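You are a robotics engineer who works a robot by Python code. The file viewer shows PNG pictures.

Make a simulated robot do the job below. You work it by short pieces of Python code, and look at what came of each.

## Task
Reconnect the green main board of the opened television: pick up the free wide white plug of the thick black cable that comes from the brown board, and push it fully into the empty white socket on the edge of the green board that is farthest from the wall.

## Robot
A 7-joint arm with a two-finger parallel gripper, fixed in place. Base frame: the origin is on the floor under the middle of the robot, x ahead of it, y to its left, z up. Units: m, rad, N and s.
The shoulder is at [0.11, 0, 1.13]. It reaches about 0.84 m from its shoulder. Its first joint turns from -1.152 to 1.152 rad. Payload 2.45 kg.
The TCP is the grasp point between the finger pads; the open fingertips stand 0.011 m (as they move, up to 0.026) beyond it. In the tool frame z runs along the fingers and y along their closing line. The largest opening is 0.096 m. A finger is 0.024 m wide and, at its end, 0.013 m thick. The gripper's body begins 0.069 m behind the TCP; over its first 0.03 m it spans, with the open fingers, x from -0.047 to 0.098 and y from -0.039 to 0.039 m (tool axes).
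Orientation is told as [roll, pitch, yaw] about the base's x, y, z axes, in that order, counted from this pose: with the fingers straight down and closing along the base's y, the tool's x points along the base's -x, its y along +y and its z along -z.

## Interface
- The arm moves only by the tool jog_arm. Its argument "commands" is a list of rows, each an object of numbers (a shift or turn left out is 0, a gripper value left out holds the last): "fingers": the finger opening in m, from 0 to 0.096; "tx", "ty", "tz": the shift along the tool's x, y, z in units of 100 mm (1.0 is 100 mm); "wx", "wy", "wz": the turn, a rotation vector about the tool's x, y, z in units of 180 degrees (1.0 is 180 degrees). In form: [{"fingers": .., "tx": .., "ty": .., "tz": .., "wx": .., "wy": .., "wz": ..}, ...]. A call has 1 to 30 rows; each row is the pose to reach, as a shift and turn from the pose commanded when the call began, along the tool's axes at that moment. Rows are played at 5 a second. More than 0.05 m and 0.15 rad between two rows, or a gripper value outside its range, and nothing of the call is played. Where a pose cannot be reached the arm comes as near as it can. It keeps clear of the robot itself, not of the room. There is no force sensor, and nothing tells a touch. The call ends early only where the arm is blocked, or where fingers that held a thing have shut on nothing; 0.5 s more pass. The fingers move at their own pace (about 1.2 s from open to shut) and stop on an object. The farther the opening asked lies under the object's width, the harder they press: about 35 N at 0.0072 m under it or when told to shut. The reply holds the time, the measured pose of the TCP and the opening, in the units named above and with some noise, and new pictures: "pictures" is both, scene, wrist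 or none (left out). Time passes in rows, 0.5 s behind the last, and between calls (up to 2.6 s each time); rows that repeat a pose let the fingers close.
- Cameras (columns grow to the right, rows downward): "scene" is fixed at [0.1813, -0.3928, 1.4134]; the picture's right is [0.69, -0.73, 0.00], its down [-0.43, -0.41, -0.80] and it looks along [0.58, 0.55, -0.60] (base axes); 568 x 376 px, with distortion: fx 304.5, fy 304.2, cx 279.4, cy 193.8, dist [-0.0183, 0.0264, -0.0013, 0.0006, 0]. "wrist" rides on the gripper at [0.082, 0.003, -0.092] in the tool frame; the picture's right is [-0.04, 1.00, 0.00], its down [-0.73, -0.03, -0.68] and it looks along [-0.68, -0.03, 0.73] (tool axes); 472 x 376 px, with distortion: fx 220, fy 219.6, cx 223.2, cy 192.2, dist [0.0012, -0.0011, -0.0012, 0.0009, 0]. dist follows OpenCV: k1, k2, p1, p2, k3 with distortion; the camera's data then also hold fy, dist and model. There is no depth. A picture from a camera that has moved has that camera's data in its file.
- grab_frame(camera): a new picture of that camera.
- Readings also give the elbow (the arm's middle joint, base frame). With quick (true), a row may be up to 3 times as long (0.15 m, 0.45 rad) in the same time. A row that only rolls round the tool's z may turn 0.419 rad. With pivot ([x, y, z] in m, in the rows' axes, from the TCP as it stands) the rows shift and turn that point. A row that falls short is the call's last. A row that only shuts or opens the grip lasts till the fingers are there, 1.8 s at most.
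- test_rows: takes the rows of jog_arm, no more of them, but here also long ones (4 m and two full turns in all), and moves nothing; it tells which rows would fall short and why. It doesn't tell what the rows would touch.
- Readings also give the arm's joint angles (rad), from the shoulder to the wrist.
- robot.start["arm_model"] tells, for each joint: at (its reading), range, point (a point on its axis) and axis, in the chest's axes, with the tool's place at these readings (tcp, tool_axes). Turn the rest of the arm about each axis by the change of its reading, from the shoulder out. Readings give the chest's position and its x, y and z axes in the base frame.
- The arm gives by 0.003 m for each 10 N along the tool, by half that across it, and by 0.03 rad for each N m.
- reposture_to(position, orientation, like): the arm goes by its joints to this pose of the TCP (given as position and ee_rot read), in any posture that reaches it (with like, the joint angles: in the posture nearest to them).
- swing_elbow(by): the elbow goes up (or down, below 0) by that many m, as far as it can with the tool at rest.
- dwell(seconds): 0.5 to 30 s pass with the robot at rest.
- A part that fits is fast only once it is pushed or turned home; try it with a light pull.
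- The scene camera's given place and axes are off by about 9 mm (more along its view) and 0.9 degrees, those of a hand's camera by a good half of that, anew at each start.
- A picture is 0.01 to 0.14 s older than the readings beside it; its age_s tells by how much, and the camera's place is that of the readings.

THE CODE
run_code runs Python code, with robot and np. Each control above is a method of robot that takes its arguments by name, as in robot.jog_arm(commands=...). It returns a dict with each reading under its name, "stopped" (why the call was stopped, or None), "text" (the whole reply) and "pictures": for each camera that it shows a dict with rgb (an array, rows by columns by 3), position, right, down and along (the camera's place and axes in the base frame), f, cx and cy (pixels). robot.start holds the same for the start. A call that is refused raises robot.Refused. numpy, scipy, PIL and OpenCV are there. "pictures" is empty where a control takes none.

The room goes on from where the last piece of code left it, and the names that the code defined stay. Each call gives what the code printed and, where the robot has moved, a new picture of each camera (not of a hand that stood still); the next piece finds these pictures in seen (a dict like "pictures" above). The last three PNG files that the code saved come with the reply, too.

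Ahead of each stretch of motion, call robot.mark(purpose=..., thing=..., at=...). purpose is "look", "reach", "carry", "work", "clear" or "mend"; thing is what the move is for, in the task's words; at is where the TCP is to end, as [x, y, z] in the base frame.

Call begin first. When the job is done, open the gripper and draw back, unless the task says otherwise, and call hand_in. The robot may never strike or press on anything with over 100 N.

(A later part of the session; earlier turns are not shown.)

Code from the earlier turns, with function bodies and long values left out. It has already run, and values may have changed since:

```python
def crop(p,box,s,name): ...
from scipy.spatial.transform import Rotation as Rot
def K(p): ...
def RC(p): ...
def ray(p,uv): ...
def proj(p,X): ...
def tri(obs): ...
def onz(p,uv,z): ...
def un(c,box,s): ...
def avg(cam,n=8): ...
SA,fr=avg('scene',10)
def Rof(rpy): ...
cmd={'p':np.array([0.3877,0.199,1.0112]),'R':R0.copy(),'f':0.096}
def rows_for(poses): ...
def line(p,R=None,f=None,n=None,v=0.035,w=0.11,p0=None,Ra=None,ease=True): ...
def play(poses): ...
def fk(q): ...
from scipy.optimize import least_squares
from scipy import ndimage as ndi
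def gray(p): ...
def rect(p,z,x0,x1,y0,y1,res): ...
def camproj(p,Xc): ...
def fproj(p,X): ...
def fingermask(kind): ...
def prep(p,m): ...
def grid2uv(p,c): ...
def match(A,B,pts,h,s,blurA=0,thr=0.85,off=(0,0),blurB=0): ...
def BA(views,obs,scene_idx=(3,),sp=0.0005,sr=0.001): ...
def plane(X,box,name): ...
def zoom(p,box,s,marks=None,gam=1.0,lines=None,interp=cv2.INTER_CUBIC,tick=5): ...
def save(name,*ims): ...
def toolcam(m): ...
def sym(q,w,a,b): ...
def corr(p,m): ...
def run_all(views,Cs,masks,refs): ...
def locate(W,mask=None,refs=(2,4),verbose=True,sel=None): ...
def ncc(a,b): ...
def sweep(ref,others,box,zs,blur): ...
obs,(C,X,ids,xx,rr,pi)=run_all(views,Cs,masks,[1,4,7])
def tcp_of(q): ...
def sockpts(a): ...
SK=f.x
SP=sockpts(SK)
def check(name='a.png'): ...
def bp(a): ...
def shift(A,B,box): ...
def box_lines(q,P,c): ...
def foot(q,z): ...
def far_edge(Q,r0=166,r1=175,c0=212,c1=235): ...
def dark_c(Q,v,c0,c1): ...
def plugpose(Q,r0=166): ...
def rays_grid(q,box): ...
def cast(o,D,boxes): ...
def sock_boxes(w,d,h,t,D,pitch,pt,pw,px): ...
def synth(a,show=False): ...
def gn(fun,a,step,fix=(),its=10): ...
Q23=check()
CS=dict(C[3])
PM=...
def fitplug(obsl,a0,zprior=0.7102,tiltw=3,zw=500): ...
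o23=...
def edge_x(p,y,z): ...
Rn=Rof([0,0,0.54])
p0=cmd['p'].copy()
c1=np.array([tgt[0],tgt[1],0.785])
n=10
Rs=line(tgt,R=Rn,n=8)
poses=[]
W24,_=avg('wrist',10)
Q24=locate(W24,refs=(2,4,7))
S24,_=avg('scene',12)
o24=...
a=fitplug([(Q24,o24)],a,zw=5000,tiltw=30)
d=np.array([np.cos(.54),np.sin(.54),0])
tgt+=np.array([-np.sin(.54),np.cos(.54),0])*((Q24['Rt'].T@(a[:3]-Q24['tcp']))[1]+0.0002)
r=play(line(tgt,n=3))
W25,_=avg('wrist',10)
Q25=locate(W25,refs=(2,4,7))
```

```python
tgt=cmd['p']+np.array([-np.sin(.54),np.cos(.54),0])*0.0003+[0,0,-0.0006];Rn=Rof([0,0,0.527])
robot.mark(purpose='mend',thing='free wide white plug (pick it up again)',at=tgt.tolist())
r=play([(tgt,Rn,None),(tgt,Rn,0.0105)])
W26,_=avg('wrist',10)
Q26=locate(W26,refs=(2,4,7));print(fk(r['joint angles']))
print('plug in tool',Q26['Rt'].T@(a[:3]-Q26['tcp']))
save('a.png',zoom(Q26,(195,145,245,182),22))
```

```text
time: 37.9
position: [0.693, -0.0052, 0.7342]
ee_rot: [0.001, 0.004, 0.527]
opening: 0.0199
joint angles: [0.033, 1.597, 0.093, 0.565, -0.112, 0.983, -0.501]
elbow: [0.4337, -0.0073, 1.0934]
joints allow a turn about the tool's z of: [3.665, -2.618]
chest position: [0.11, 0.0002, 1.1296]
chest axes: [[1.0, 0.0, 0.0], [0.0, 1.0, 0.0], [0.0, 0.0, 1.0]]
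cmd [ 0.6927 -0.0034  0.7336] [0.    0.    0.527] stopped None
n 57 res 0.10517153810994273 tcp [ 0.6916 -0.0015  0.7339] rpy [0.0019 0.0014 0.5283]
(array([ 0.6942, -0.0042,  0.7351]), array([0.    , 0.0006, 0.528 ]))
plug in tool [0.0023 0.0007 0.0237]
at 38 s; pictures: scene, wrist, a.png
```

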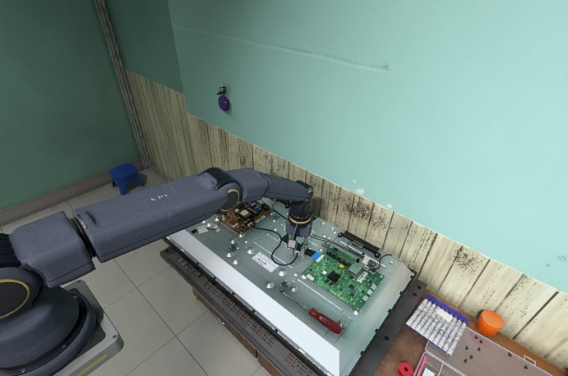

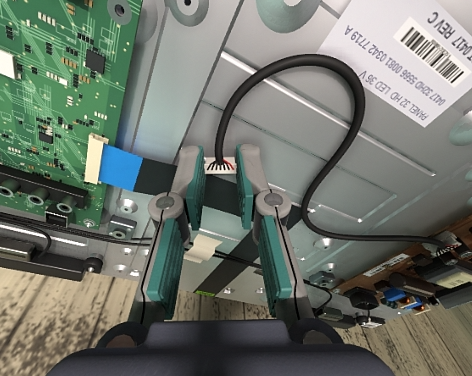

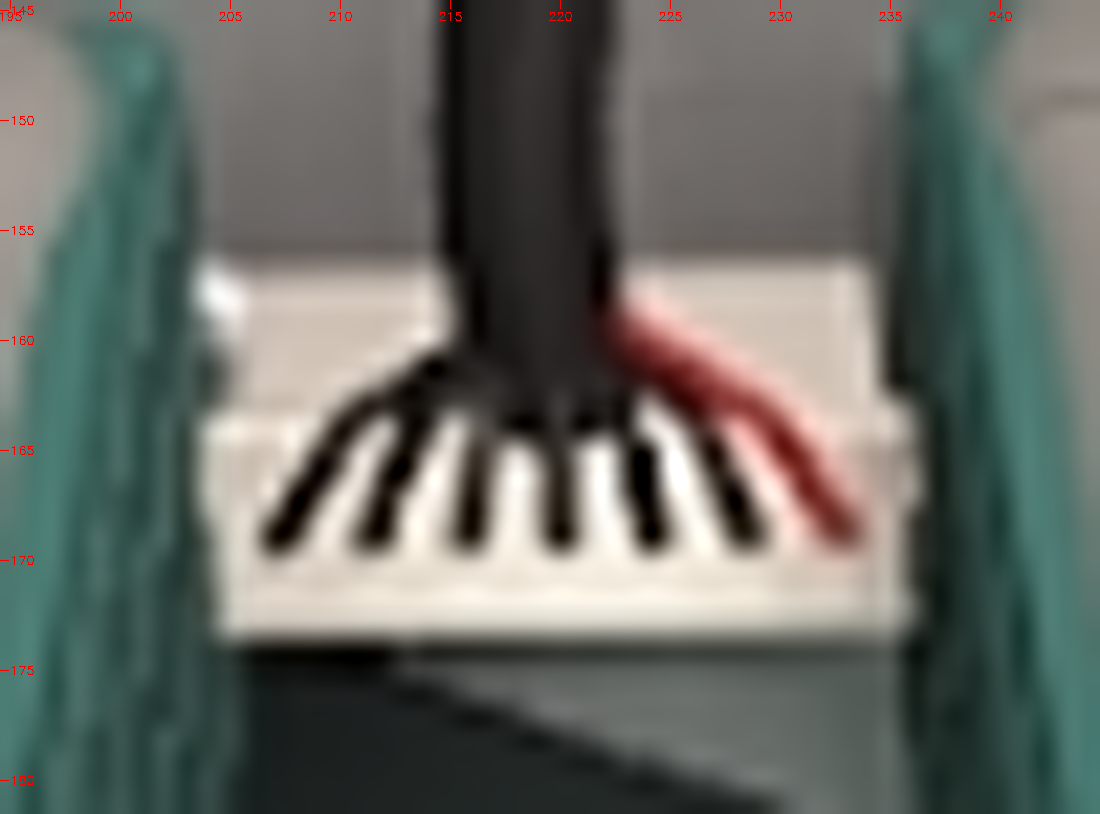

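```python
o26=dict(bNL=(205.4,156.8),bNR=(233.9,156.4),FL=(204.3,173.6),FR=(235.8,173.4),fNR=(236.1,162.5),fNL=(203.6,162.9),w1=(207.2,168.9),w7=(232.7,168.7),w4=(220.0,168.8))
a=fitplug([(Q26,o26)],a,zw=5000,tiltw=30)
PC=Q26['Rt'].T@(a[:3]-Q26['tcp']);dy=a[5]-0.5283;print(PC,dy)
Rn=Rof([0,0,0.034-dy])
tgt=SK[:3]-Rn@PC+[0.0002,-0.0010,0.0045];print(tgt)
robot.mark(purpose='carry',thing='free wide white plug',at=tgt.tolist())
p0=cmd['p'].copy();c1=p0+[0,0,0.045];c2=tgt+[0,0.005,0.028]
poses=[];n=15
for i in range(1,n+1):
    s=i/n;s=0.4*s+0.6*(3*s*s-2*s**3);t=3*s*s-2*s**3
    poses.append(((1-s)**3*p0+3*s*(1-s)**2*c1+3*s*s*(1-s)*c2+s**3*tgt,Rof([0,0,0.527+(0.034-dy-0.527)*t]),None))
r=play(poses)
Q27=check()
print(shift(Q26,Q27,(212,164,235,173)))
```

```text
[ 0.6897 -0.0028  0.7102 -0.0033 -0.0073  0.5035] 0.21477644144890523
[ 0.0023 -0.0002  0.0237] -0.024824116463153634
[ 0.6445 -0.0942  0.7511]
time: 41.2
position: [0.6434, -0.0931, 0.7516]
ee_rot: [0.002, 0.004, 0.061]
opening: 0.0199
joint angles: [0.178, 1.367, 0.009, 1.033, -0.014, 0.745, -0.225]
elbow: [0.4266, -0.0584, 1.1661]
joints allow a turn about the tool's z of: [3.665, -3.142]
chest position: [0.11, 0.0002, 1.1296]
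chest axes: [[1.0, 0.0, 0.0], [0.0, 1.0, 0.0], [0.0, 0.0, 1.0]]
cmd [ 0.6445 -0.0942  0.7511] [0.     0.     0.0588] stopped None
n 127 res 0.07475347081312123 tcp [ 0.6437 -0.0919  0.7503] rpy [0.0005 0.0036 0.0608]
fk [ 0.6439 -0.0938  0.7508] [-0.      0.0034  0.0592]
plug bottom centre - socket mouth (mm) [-0.6568  1.3062  3.6882]
[0.0069 0.0038]
at 41 s; pictures: scene, wrist, a.png
```

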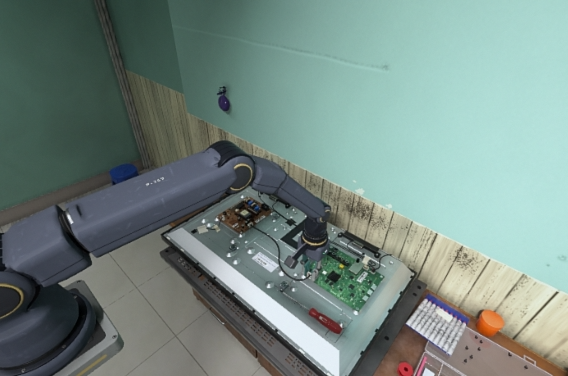

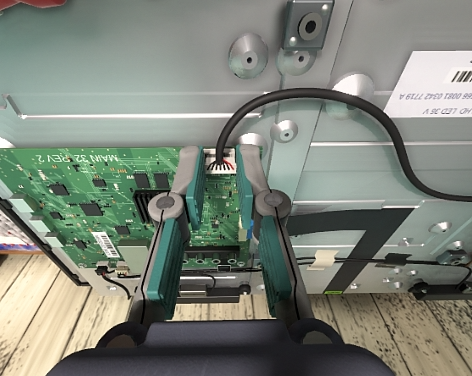

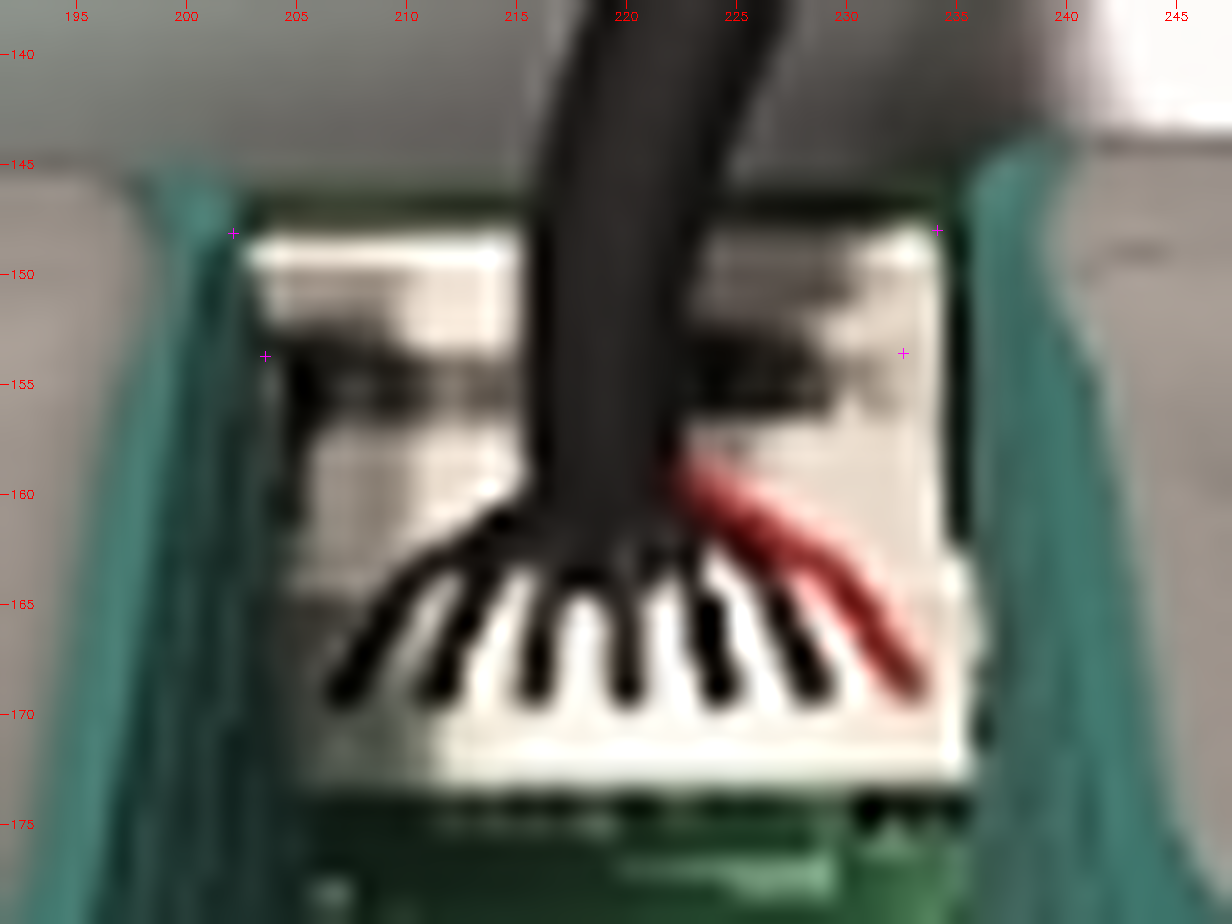

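```python
a1=cmd['p']+[0.0004,-0.0010,-0.0015];tgt=a1+[0,0,-0.003]
robot.mark(purpose='carry',thing='free wide white plug',at=tgt.tolist())
r=play(line(a1,n=2,ease=False)+line(tgt,p0=a1,n=2,ease=False))
Q28=check()
print(shift(Q26,Q28,(212,164,235,173)))
```

```text
time: 42.2
position: [0.645, -0.0961, 0.7481]
ee_rot: [0.002, 0.002, 0.061]
opening: 0.0199
joint angles: [0.182, 1.381, 0.009, 1.018, -0.016, 0.747, -0.229]
elbow: [0.4281, -0.0588, 1.164]
joints allow a turn about the tool's z of: [3.665, -3.142]
chest position: [0.1099, 0.0002, 1.1296]
chest axes: [[1.0, 0.0, 0.0001], [0.0, 1.0, 0.0], [-0.0001, 0.0, 1.0]]
cmd [ 0.6449 -0.0952  0.7466] [0.     0.     0.0588] stopped None
n 124 res 0.07282828266731656 tcp [ 0.6445 -0.0945  0.747 ] rpy [0.0003 0.0032 0.0609]
fk [ 0.644  -0.0964  0.7465] [-0.0011  0.0047  0.0606]
plug bottom centre - socket mouth (mm) [ 0.2112 -1.2423  0.414 ]
[0.0078 0.0059]
at 42 s; pictures: scene, wrist, a.png
```

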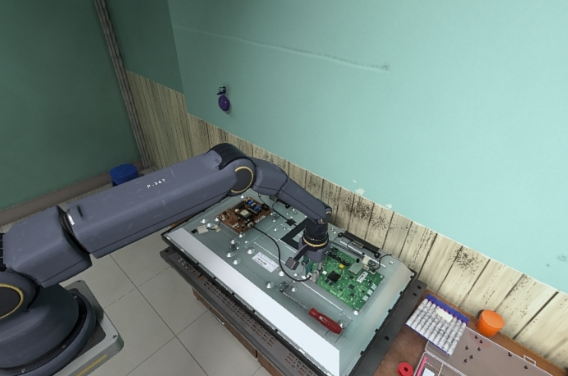

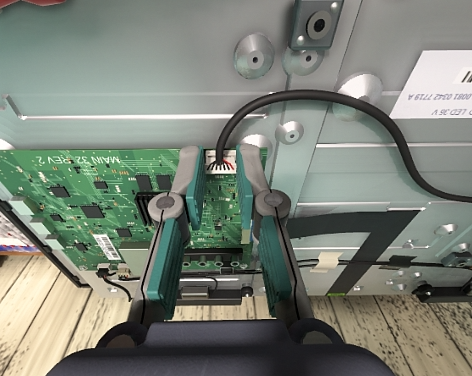

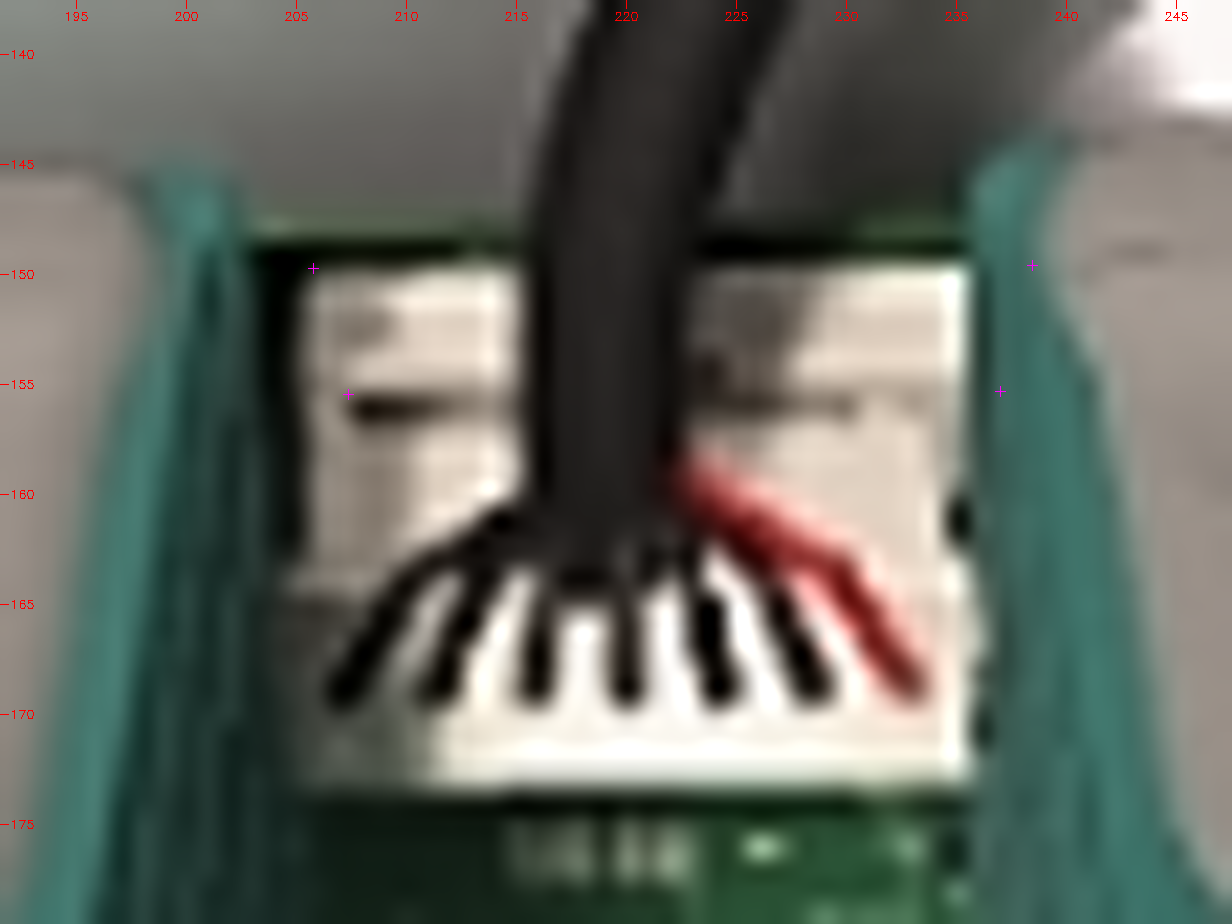

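```python
tgt=cmd['p']+[0,0.0008,0.0007]
robot.mark(purpose='carry',thing='free wide white plug',at=tgt.tolist())
r=play(line(tgt,n=1))
Q29=check()
print(shift(Q26,Q29,(212,164,235,173)))
```

```text
time: 42.7
position: [0.6443, -0.0948, 0.7471]
ee_rot: [0.002, 0.004, 0.061]
opening: 0.0199
joint angles: [0.18, 1.381, 0.009, 1.012, -0.016, 0.752, -0.227]
elbow: [0.4262, -0.0575, 1.1617]
joints allow a turn about the tool's z of: [3.665, -3.142]
chest position: [0.11, 0.0002, 1.1296]
chest axes: [[1.0, 0.0, 0.0], [0.0, 1.0, 0.0], [0.0, 0.0, 1.0]]
cmd [ 0.6449 -0.0944  0.7473] [0.     0.     0.0588] stopped None
n 120 res 0.06286191485421 tcp [ 0.6453 -0.0936  0.7474] rpy [-0.0001  0.0041  0.0613]
fk [ 0.6456 -0.0956  0.7479] [-0.0014  0.0037  0.0605]
plug bottom centre - socket mouth (mm) [ 0.9595 -0.4072  0.7698]
[-0.0018 -0.01  ]
at 43 s; pictures: scene, wrist, a.png
```

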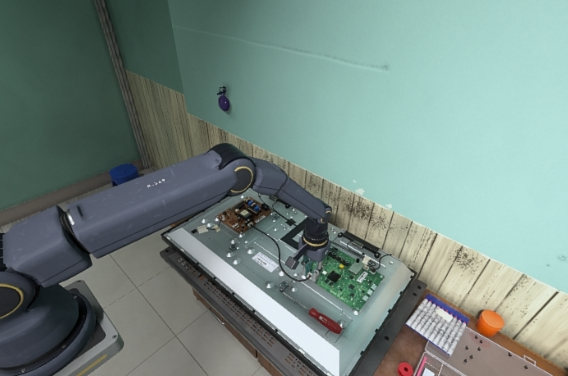

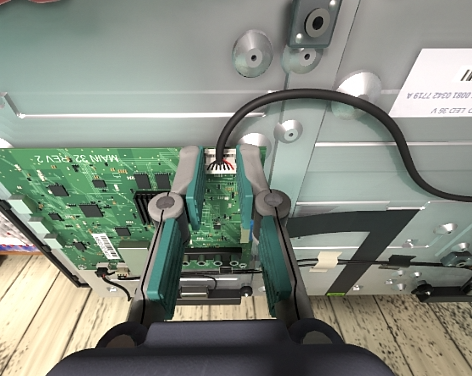

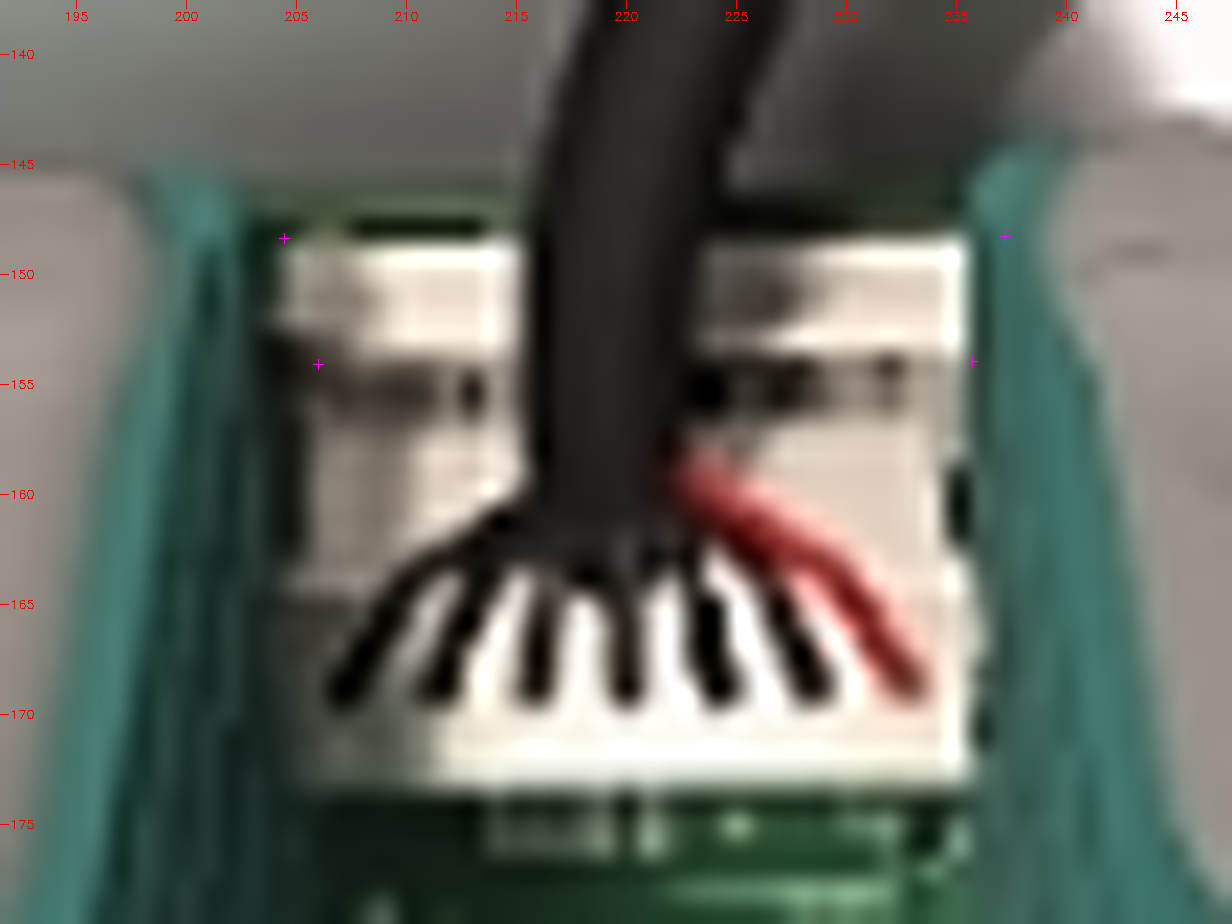

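```python
a1=cmd['p']+[-0.0004,0.0002,0];tgt=a1.copy();tgt[2]=0.7425
robot.mark(purpose='work',thing='white plug into the white socket',at=tgt.tolist())
r=play(line(a1,n=1)+line(tgt,p0=a1,n=5,ease=False))
Q30=check()
print(shift(Q26,Q30,(212,164,235,173)));plugpose(Q30,171)
```

```text
time: 44.0
position: [0.6454, -0.0948, 0.7452]
ee_rot: [0.002, 0.004, 0.061]
opening: 0.0199
joint angles: [0.178, 1.389, 0.009, 1.011, -0.016, 0.745, -0.225]
elbow: [0.4279, -0.0578, 1.16]
joints allow a turn about the tool's z of: [3.665, -3.142]
chest position: [0.1099, 0.0002, 1.1296]
chest axes: [[1.0, 0.0, 0.0001], [0.0, 1.0, 0.0], [-0.0001, 0.0, 1.0]]
cmd [ 0.6445 -0.0942  0.7425] [0.     0.     0.0588] stopped None
n 124 res 0.08260831274243685 tcp [ 0.6445 -0.0927  0.7436] rpy [0.0001 0.0038 0.0609]
fk [ 0.6446 -0.0943  0.7437] [-0.0013  0.0037  0.0605]
plug bottom centre - socket mouth (mm) [ 0.1088  0.5307 -3.0293]
[0.0128 0.0182]
[ -0.001  173.2853] yaw 0.026545089592445226 edge [3.1405 0.7036 7.04  ] wire4 219.97029948322623 cable 219.10093554488637 219.12856814057614
at 44 s; pictures: scene, wrist, a.png
```

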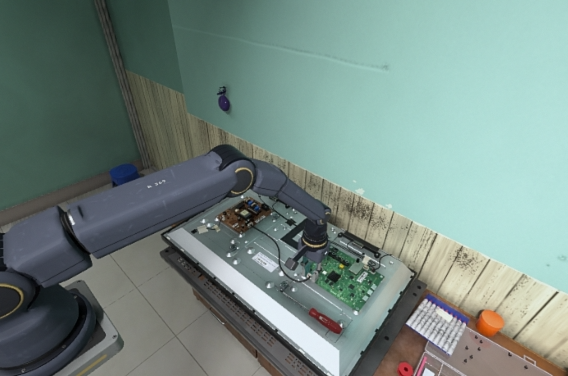

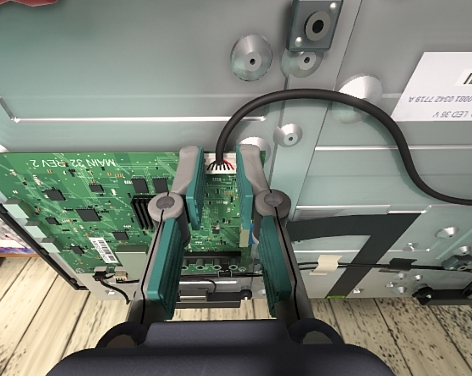

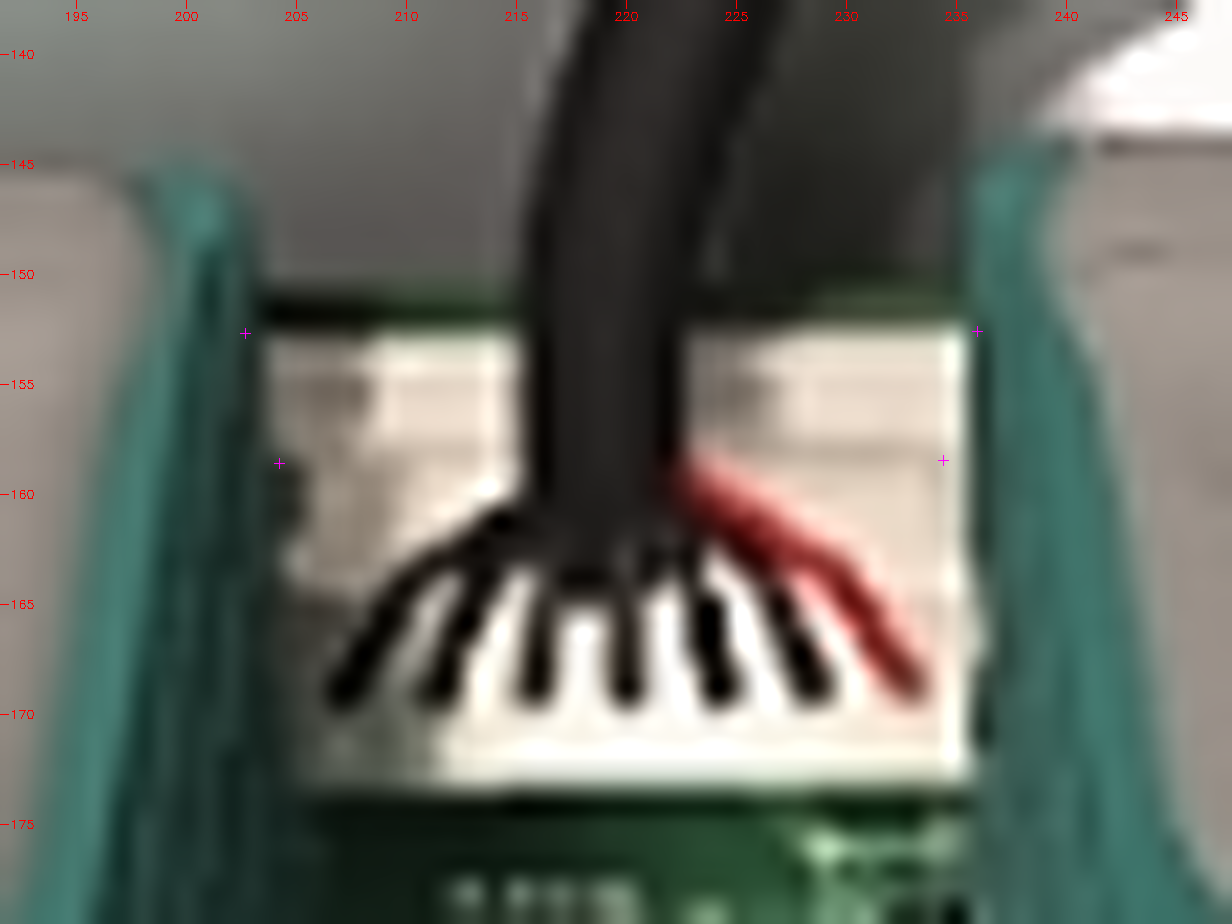

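```python
a1=cmd['p']+[0,-0.0004,0];tgt=a1.copy();tgt[2]=0.7375
robot.mark(purpose='work',thing='white plug into the white socket',at=tgt.tolist())
r=play(line(a1,n=1)+line(tgt,p0=a1,n=5,ease=False))
Q31=check()
print(shift(Q26,Q31,(212,164,235,173)));plugpose(Q31,171)
```

```text
time: 45.3
position: [0.6451, -0.0951, 0.7452]
ee_rot: [0.002, 0.005, 0.061]
opening: 0.0199
joint angles: [0.178, 1.389, 0.009, 1.009, -0.016, 0.749, -0.227]
elbow: [0.4279, -0.0578, 1.16]
joints allow a turn about the tool's z of: [3.665, -3.142]
chest position: [0.1097, 0.0003, 1.1296]
chest axes: [[1.0, 0.0, 0.0003], [0.0, 1.0, -0.0001], [-0.0003, 0.0001, 1.0]]
cmd [ 0.6445 -0.0946  0.7375] [0.     0.     0.0588] stopped None
n 125 res 0.07139100286173061 tcp [ 0.6441 -0.093   0.7436] rpy [0.0002 0.0052 0.061 ]
fk [ 0.6446 -0.0943  0.7442] [-0.0009  0.0056  0.0625]
plug bottom centre - socket mouth (mm) [-0.2659  0.2442 -3.0539]
[0.0352 0.0159]
[ -0.0082 173.3471] yaw 0.03566365734201639 edge [2.8047 0.4141 7.04  ] wire4 219.9930403750128 cable 219.10489086626157 219.0915271841992
at 45 s; pictures: scene, wrist, a.png
```

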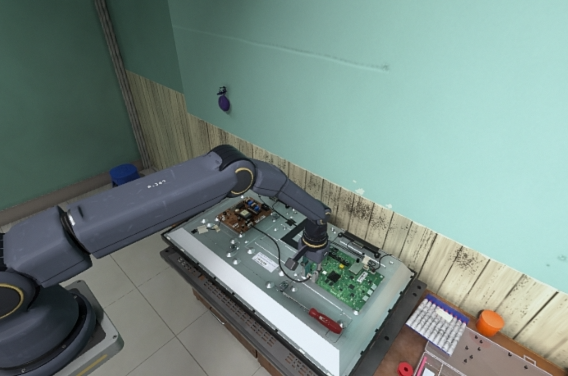

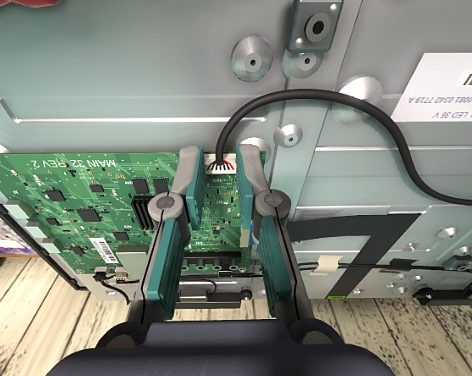

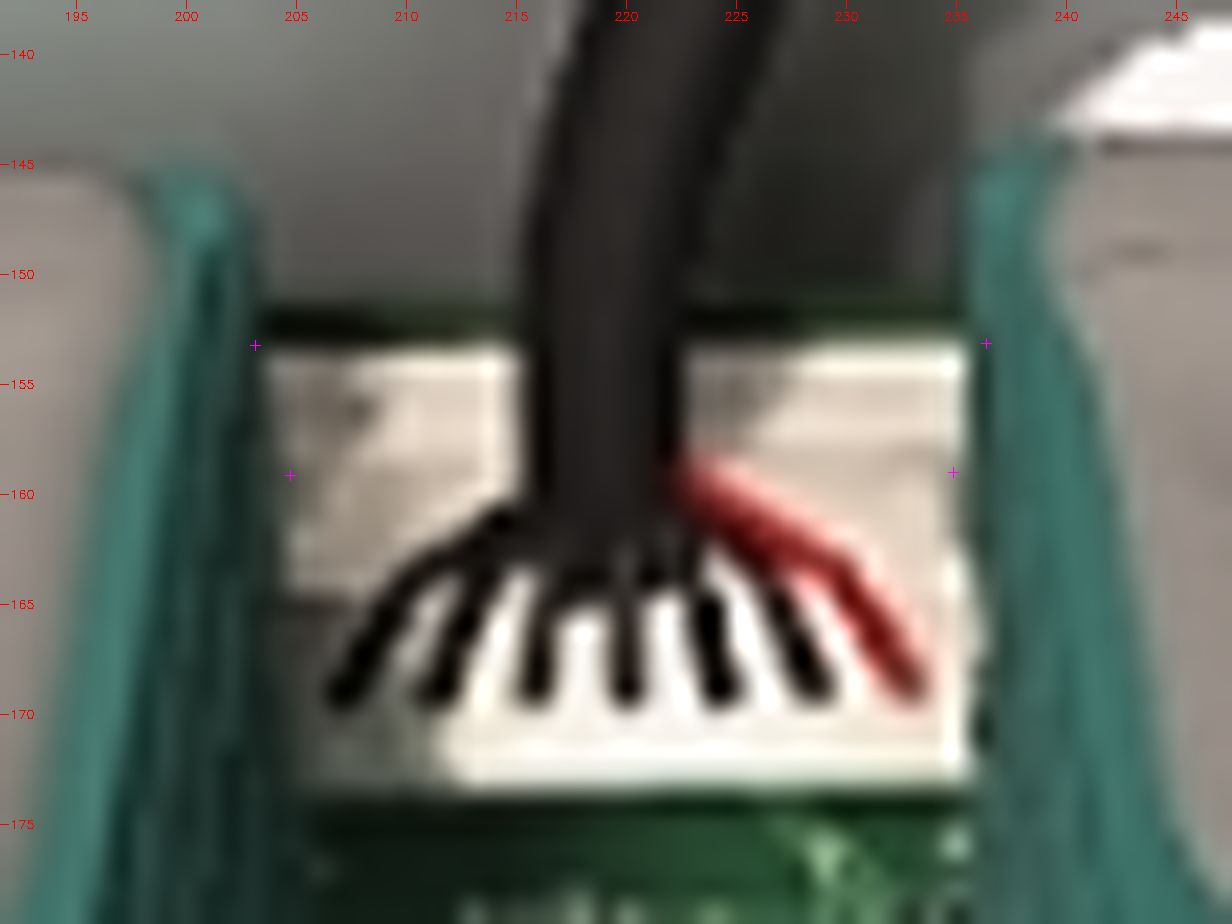

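```python
tgt=cmd['p'].copy();tgt[2]=0.7423
robot.mark(purpose='clear',thing='white plug in the white socket',at=tgt.tolist())
r=play(line(tgt,n=5,ease=False)+[(tgt,cmd['R'],0.0235)])
Q32=check()
plugpose(Q32,171)
```

```text
time: 47.2
position: [0.6429, -0.0943, 0.7438]
ee_rot: [0.002, 0.004, 0.061]
opening: 0.0235
joint angles: [0.18, 1.391, 0.009, 1.011, -0.016, 0.744, -0.227]
elbow: [0.4279, -0.0578, 1.16]
joints allow a turn about the tool's z of: [3.665, -3.142]
chest position: [0.11, 0.0002, 1.1296]
chest axes: [[1.0, 0.0, 0.0], [0.0, 1.0, 0.0], [0.0, 0.0, 1.0]]
cmd [ 0.6445 -0.0946  0.7423] [0.     0.     0.0588] stopped None
n 122 res 0.09938387588561426 tcp [ 0.6438 -0.0931  0.7426] rpy [0.0003 0.0045 0.0609]
fk [ 0.6439 -0.0952  0.7426] [-0.0011  0.0046  0.0605]
plug bottom centre - socket mouth (mm) [-0.544   0.0919 -4.0596]
Traceback (most recent call last):
  File "code52", line 6, in <module>
    plugpose(Q32,171)
    ~~~~~~~~^^^^^^^^^
  File "code32", line 9, in plugpose
    e=far_edge(Q,r0);a=onz(Q,(205,e[1]-15*e[0]),0.73);b=onz(Q,(235,e[1]+15*e[0]),0.73)
  File "code31", line 7, in far_edge
    out=np.array(out);f=least_squares(lambda a:a[0]*(out[:,0]-220)+a[1]-out[:,1],[0,170],loss='soft_l1',f_scale=0.2);return f.x
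                        ~~~~~~~~~~~~~^^^^^^^^^^^^^^^^^^^^^^^^^^^^^^^^^^^^^^^^^^^^^^^^^^^^^^^^^^^^^^^^^^^^^^^^^^^^^^^
  File "code31", line 7, in <lambda>
    out=np.array(out);f=least_squares(lambda a:a[0]*(out[:,0]-220)+a[1]-out[:,1],[0,170],loss='soft_l1',f_scale=0.2);return f.x
                                                     ~~~^^^^^
IndexError: too many indices for array: array is 1-dimensional, but 2 were indexed
at 47 s; pictures: scene, wrist, a.png
```

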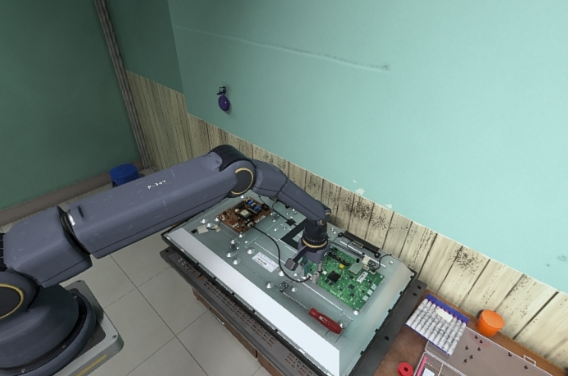

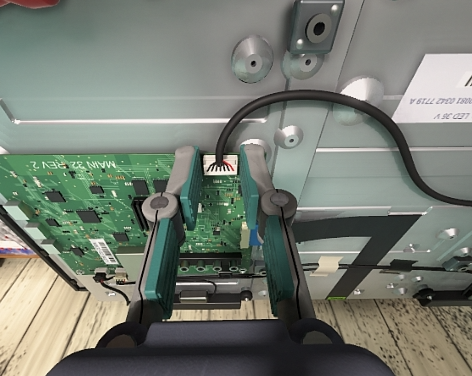

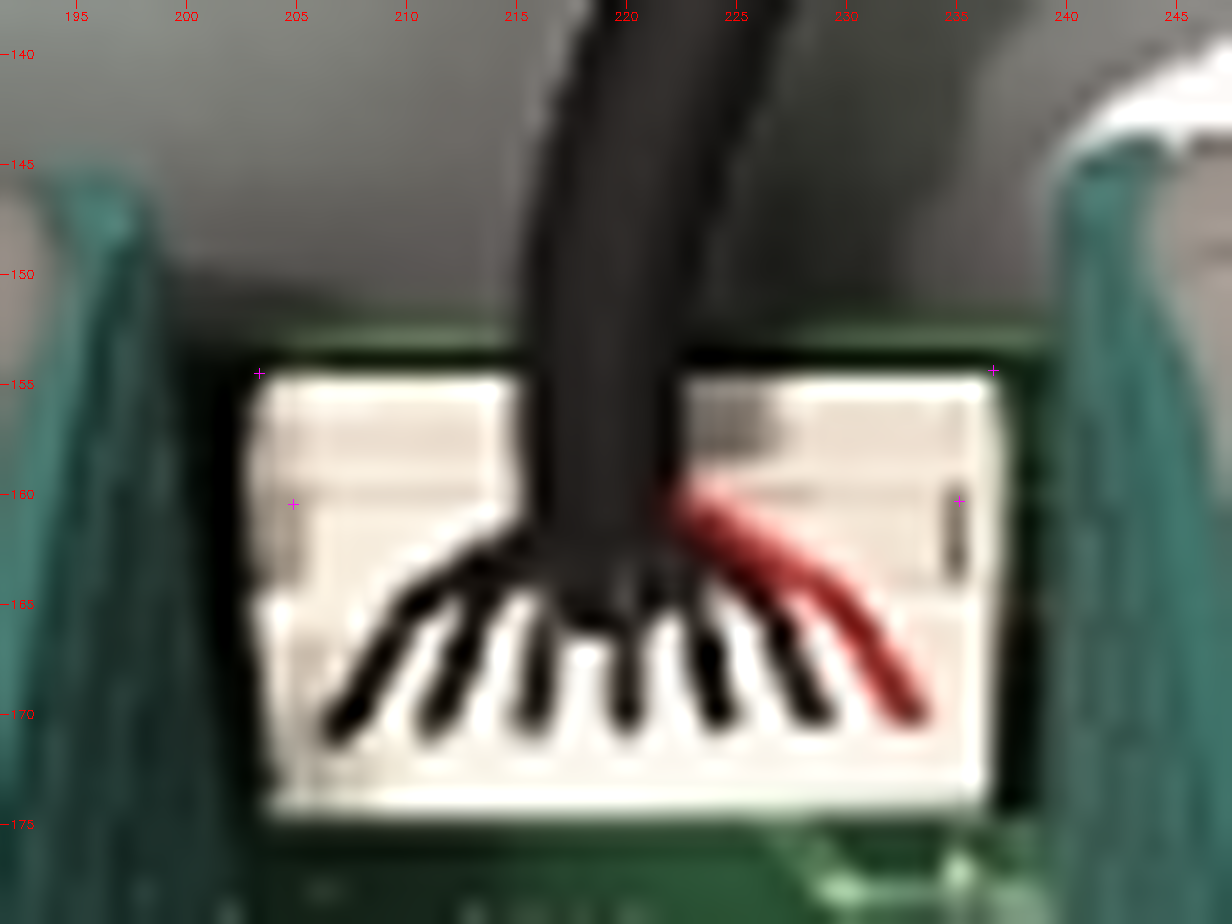

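```python
def plugpose(Q,r0=171):
    e=far_edge(Q,r0,r0+9);a=onz(Q,(205,e[1]-15*e[0]),0.73);b=onz(Q,(235,e[1]+15*e[0]),0.73);w4=dark_c(Q,e[1]-5.2,218,222.5)
    print(e,'yaw',np.arctan2(a[0]-b[0],b[1]-a[1]),'edge',((a+b)/2-SK[:3])*1000,'centre',(onz(Q,(w4,e[1]-4.5),0.7293)-SK[:3])*1000,'cable-wire4',dark_c(Q,e[1]-17,214,225)-w4)
for Q in (Q30,Q31): plugpose(Q,171)
plugpose(Q32,172)
```

```text
[ -0.001  173.2853] yaw 0.026545089592445226 edge [3.1405 0.7036 7.04  ] centre [0.266  0.6093 6.34  ] cable-wire4 -0.869363938339859
[ -0.0082 173.3471] yaw 0.03566365734201639 edge [2.8047 0.4141 7.04  ] centre [-0.0687  0.3371  6.34  ] cable-wire4 -0.8881495087512405
[ -0.0114 174.6991] yaw 0.03938784092524334 edge [2.7862 0.2636 7.04  ] centre [-0.0845  0.1807  6.34  ] cable-wire4 -0.7390314079538598
at 47 s; pictures: none, as the robot has not moved
```

```python
tgt=cmd['p']+[0,0,0.0025]
robot.mark(purpose='work',thing='white plug in the white socket (light pull)',at=tgt.tolist())
r=play([(cmd['p'].copy(),cmd['R'],0.0190)])
Q33=check()
plugpose(Q33,172)
for Q in (Q32,Q33): print(shift(Q31,Q,(155,192,178,212)),shift(Q31,Q,(262,190,286,210)),shift(Q31,Q,(190,146,202,152)),shift(Q31,Q,(237,146,248,152)))
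```

```text
time: 48.0
position: [0.6428, -0.0942, 0.7438]
ee_rot: [-0.001, 0.003, 0.059]
opening: 0.02
joint angles: [0.176, 1.389, 0.007, 1.014, -0.016, 0.742, -0.223]
elbow: [0.4279, -0.0578, 1.16]
joints allow a turn about the tool's z of: [3.665, -3.142]
chest position: [0.11, 0.0002, 1.1296]
chest axes: [[1.0, 0.0, 0.0], [0.0, 1.0, 0.0], [0.0, 0.0, 1.0]]
cmd [ 0.6445 -0.0946  0.7423] [0.     0.     0.0588] stopped None
n 125 res 0.07707483739855547 tcp [ 0.6436 -0.0931  0.7426] rpy [-0.0021  0.0046  0.0602]
fk [ 0.6441 -0.094   0.7431] [-0.0032  0.0041  0.0602]
plug bottom centre - socket mouth (mm) [-0.73    0.1222 -4.0082]
[  0.0002 174.7113] yaw 0.02599072194957602 edge [2.6486 0.3238 7.04  ] centre [-0.2229  0.1977  6.34  ] cable-wire4 -0.44409174740556523
[-5.9834  0.1441] [ 5.7643 -0.113 ] [-4.4099  0.191 ] [ 4.4389 -0.1637]
[-1.0872  0.0144] [ 1.0151 -0.0071] [-0.7375 -0.0537] [0.7428 0.0019]
at 48 s; pictures: scene, wrist, a.png
```

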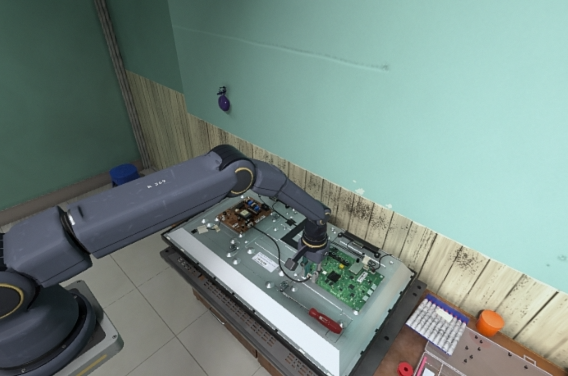

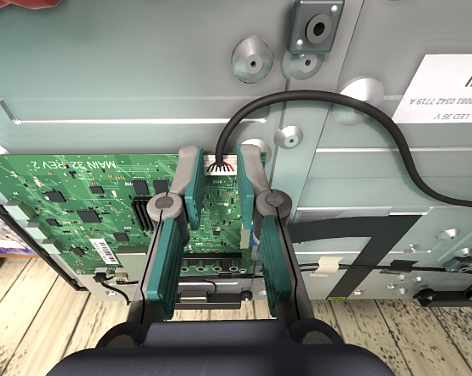

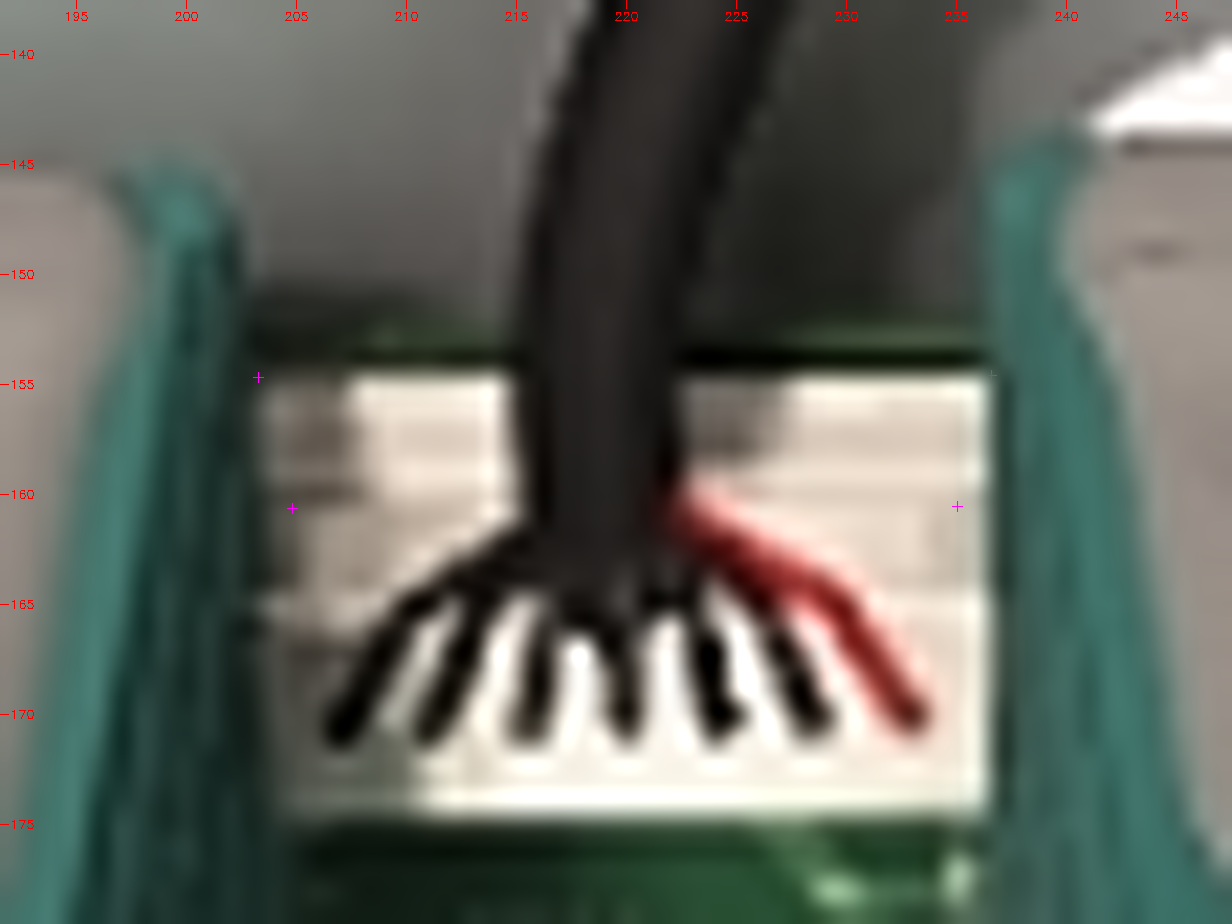

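```python
robot.mark(purpose='work',thing='white plug in the white socket (light pull)',at=tgt.tolist())
r=play(line(tgt,n=5,ease=False))
Q34=check()
plugpose(Q34,170)
print(shift(Q33,Q34,(212,166,235,175)))
```

```text
time: 49.1
position: [0.6443, -0.094, 0.7442]
ee_rot: [0.001, 0.005, 0.059]
opening: 0.02
joint angles: [0.18, 1.389, 0.01, 1.011, -0.014, 0.747, -0.227]
elbow: [0.4279, -0.0578, 1.16]
joints allow a turn about the tool's z of: [3.665, -3.142]
chest position: [0.11, 0.0002, 1.1296]
chest axes: [[1.0, 0.0, 0.0], [0.0, 1.0, 0.0], [0.0, 0.0, 1.0]]
cmd [ 0.6445 -0.0946  0.7448] [0.     0.     0.0588] stopped None
n 126 res 0.0687512377041486 tcp [ 0.6438 -0.0932  0.7433] rpy [0.0011 0.006  0.0608]
fk [ 0.6441 -0.0945  0.7437] [0.0014 0.0051 0.0592]
plug bottom centre - socket mouth (mm) [-0.636   0.0663 -3.3024]
[ -0.0021 174.0186] yaw 0.027028402298258414 edge [2.7663 0.2383 7.04  ] centre [-0.1123  0.172   6.34  ] cable-wire4 -0.8106606926628217
[ 0.0384 -0.8607]
at 49 s; pictures: scene, wrist, a.png
```

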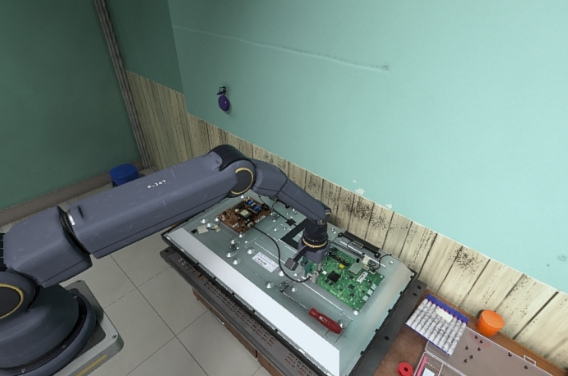

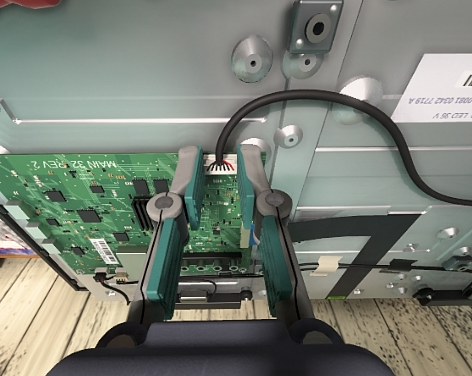

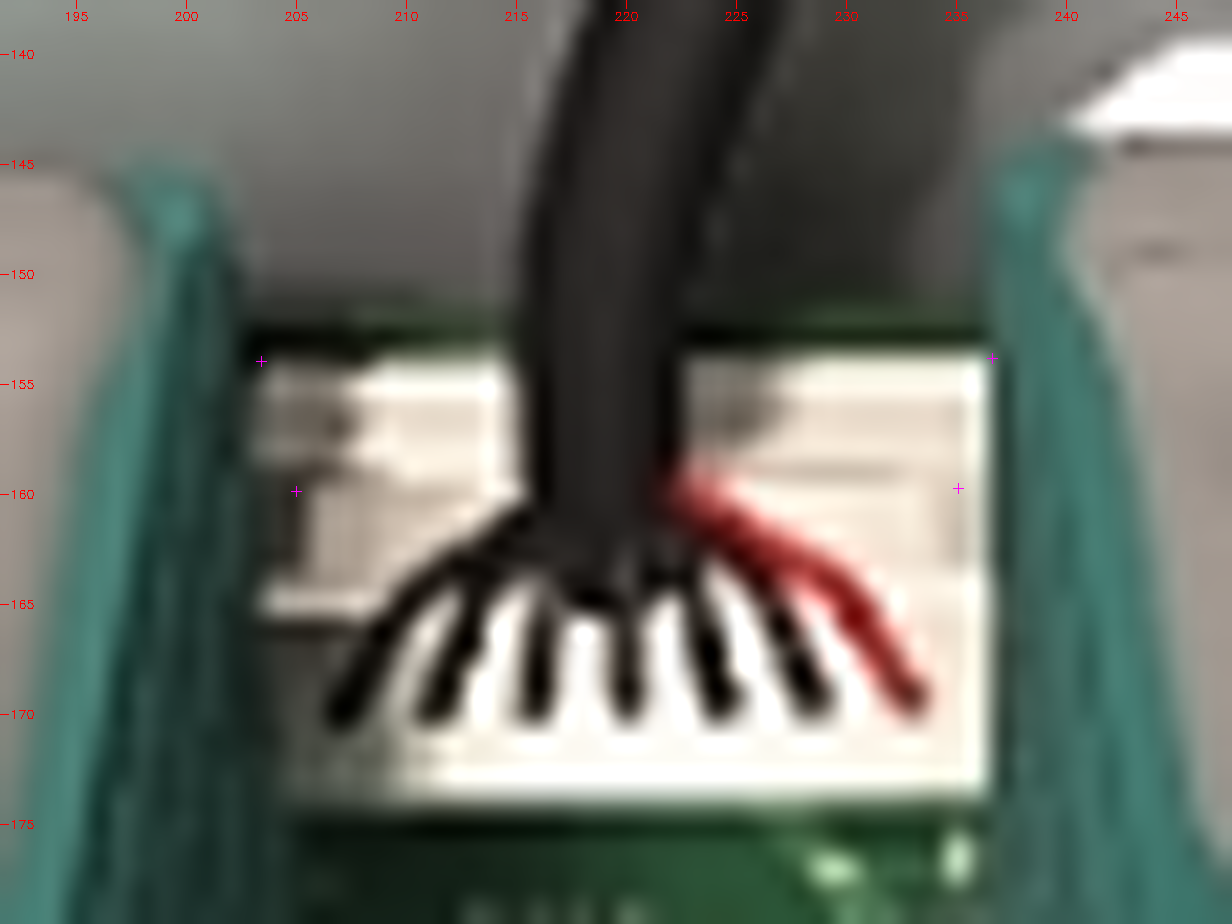

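```python
tgt=np.array([0.615,-0.0946,0.86])
robot.mark(purpose='clear',thing='white plug in the white socket',at=tgt.tolist())
p0=cmd['p'].copy();c1=p0+[0,0,0.08];n=7
poses=[(p0,cmd['R'],0.032)]
for i in range(1,n+1):
    s=i/n;s=0.4*s+0.6*(3*s*s-2*s**3)
    poses.append(((1-s)**2*p0+2*s*(1-s)*c1+s*s*tgt,cmd['R'],0.032 if i<3 else 0.08))
r=play(poses)
W35,_=avg('wrist',10);Q35=locate(W35,mask=fingermask('open'),refs=(1,2))
top=[Rot.from_euler('z',0.034).apply([sx*.00335,sy*.00985,0])+[SK[0],SK[1],0.7292] for sx in(1,-1) for sy in (1,-1)]
uv=fproj(Q35,top+[SP['bNL'],SP['bNR']]);c=uv.mean(0).astype(int)
save('a.png',zoom(Q35,(c[0]-25,c[1]-20,c[0]+25,c[1]+18),22,marks=uv))
S35,_=avg('scene',8)
save('b.png',zoom(SA,(190,170,420,350),4,tick=50),zoom(S35,(190,170,420,350),4,tick=50))
```

```text
time: 51.6
position: [0.6142, -0.0939, 0.8591]
ee_rot: [-0.001, 0.001, 0.059]
opening: 0.0799
joint angles: [0.19, 1.023, 0.01, 1.367, -0.016, 0.752, -0.234]
elbow: [0.3943, -0.0536, 1.2722]
joints allow a turn about the tool's z of: [3.84, -3.316]
chest position: [0.11, 0.0002, 1.1296]
chest axes: [[1.0, 0.0, 0.0], [0.0, 1.0, 0.0], [0.0, 0.0, 1.0]]
cmd [ 0.615  -0.0946  0.86  ] [0.     0.     0.0588] stopped None
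n 280 res 0.10141723528749935 tcp [ 0.6138 -0.0929  0.8585] rpy [-0.0021  0.0008  0.0598]
at 52 s; pictures: scene, wrist, a.png, b.png
```

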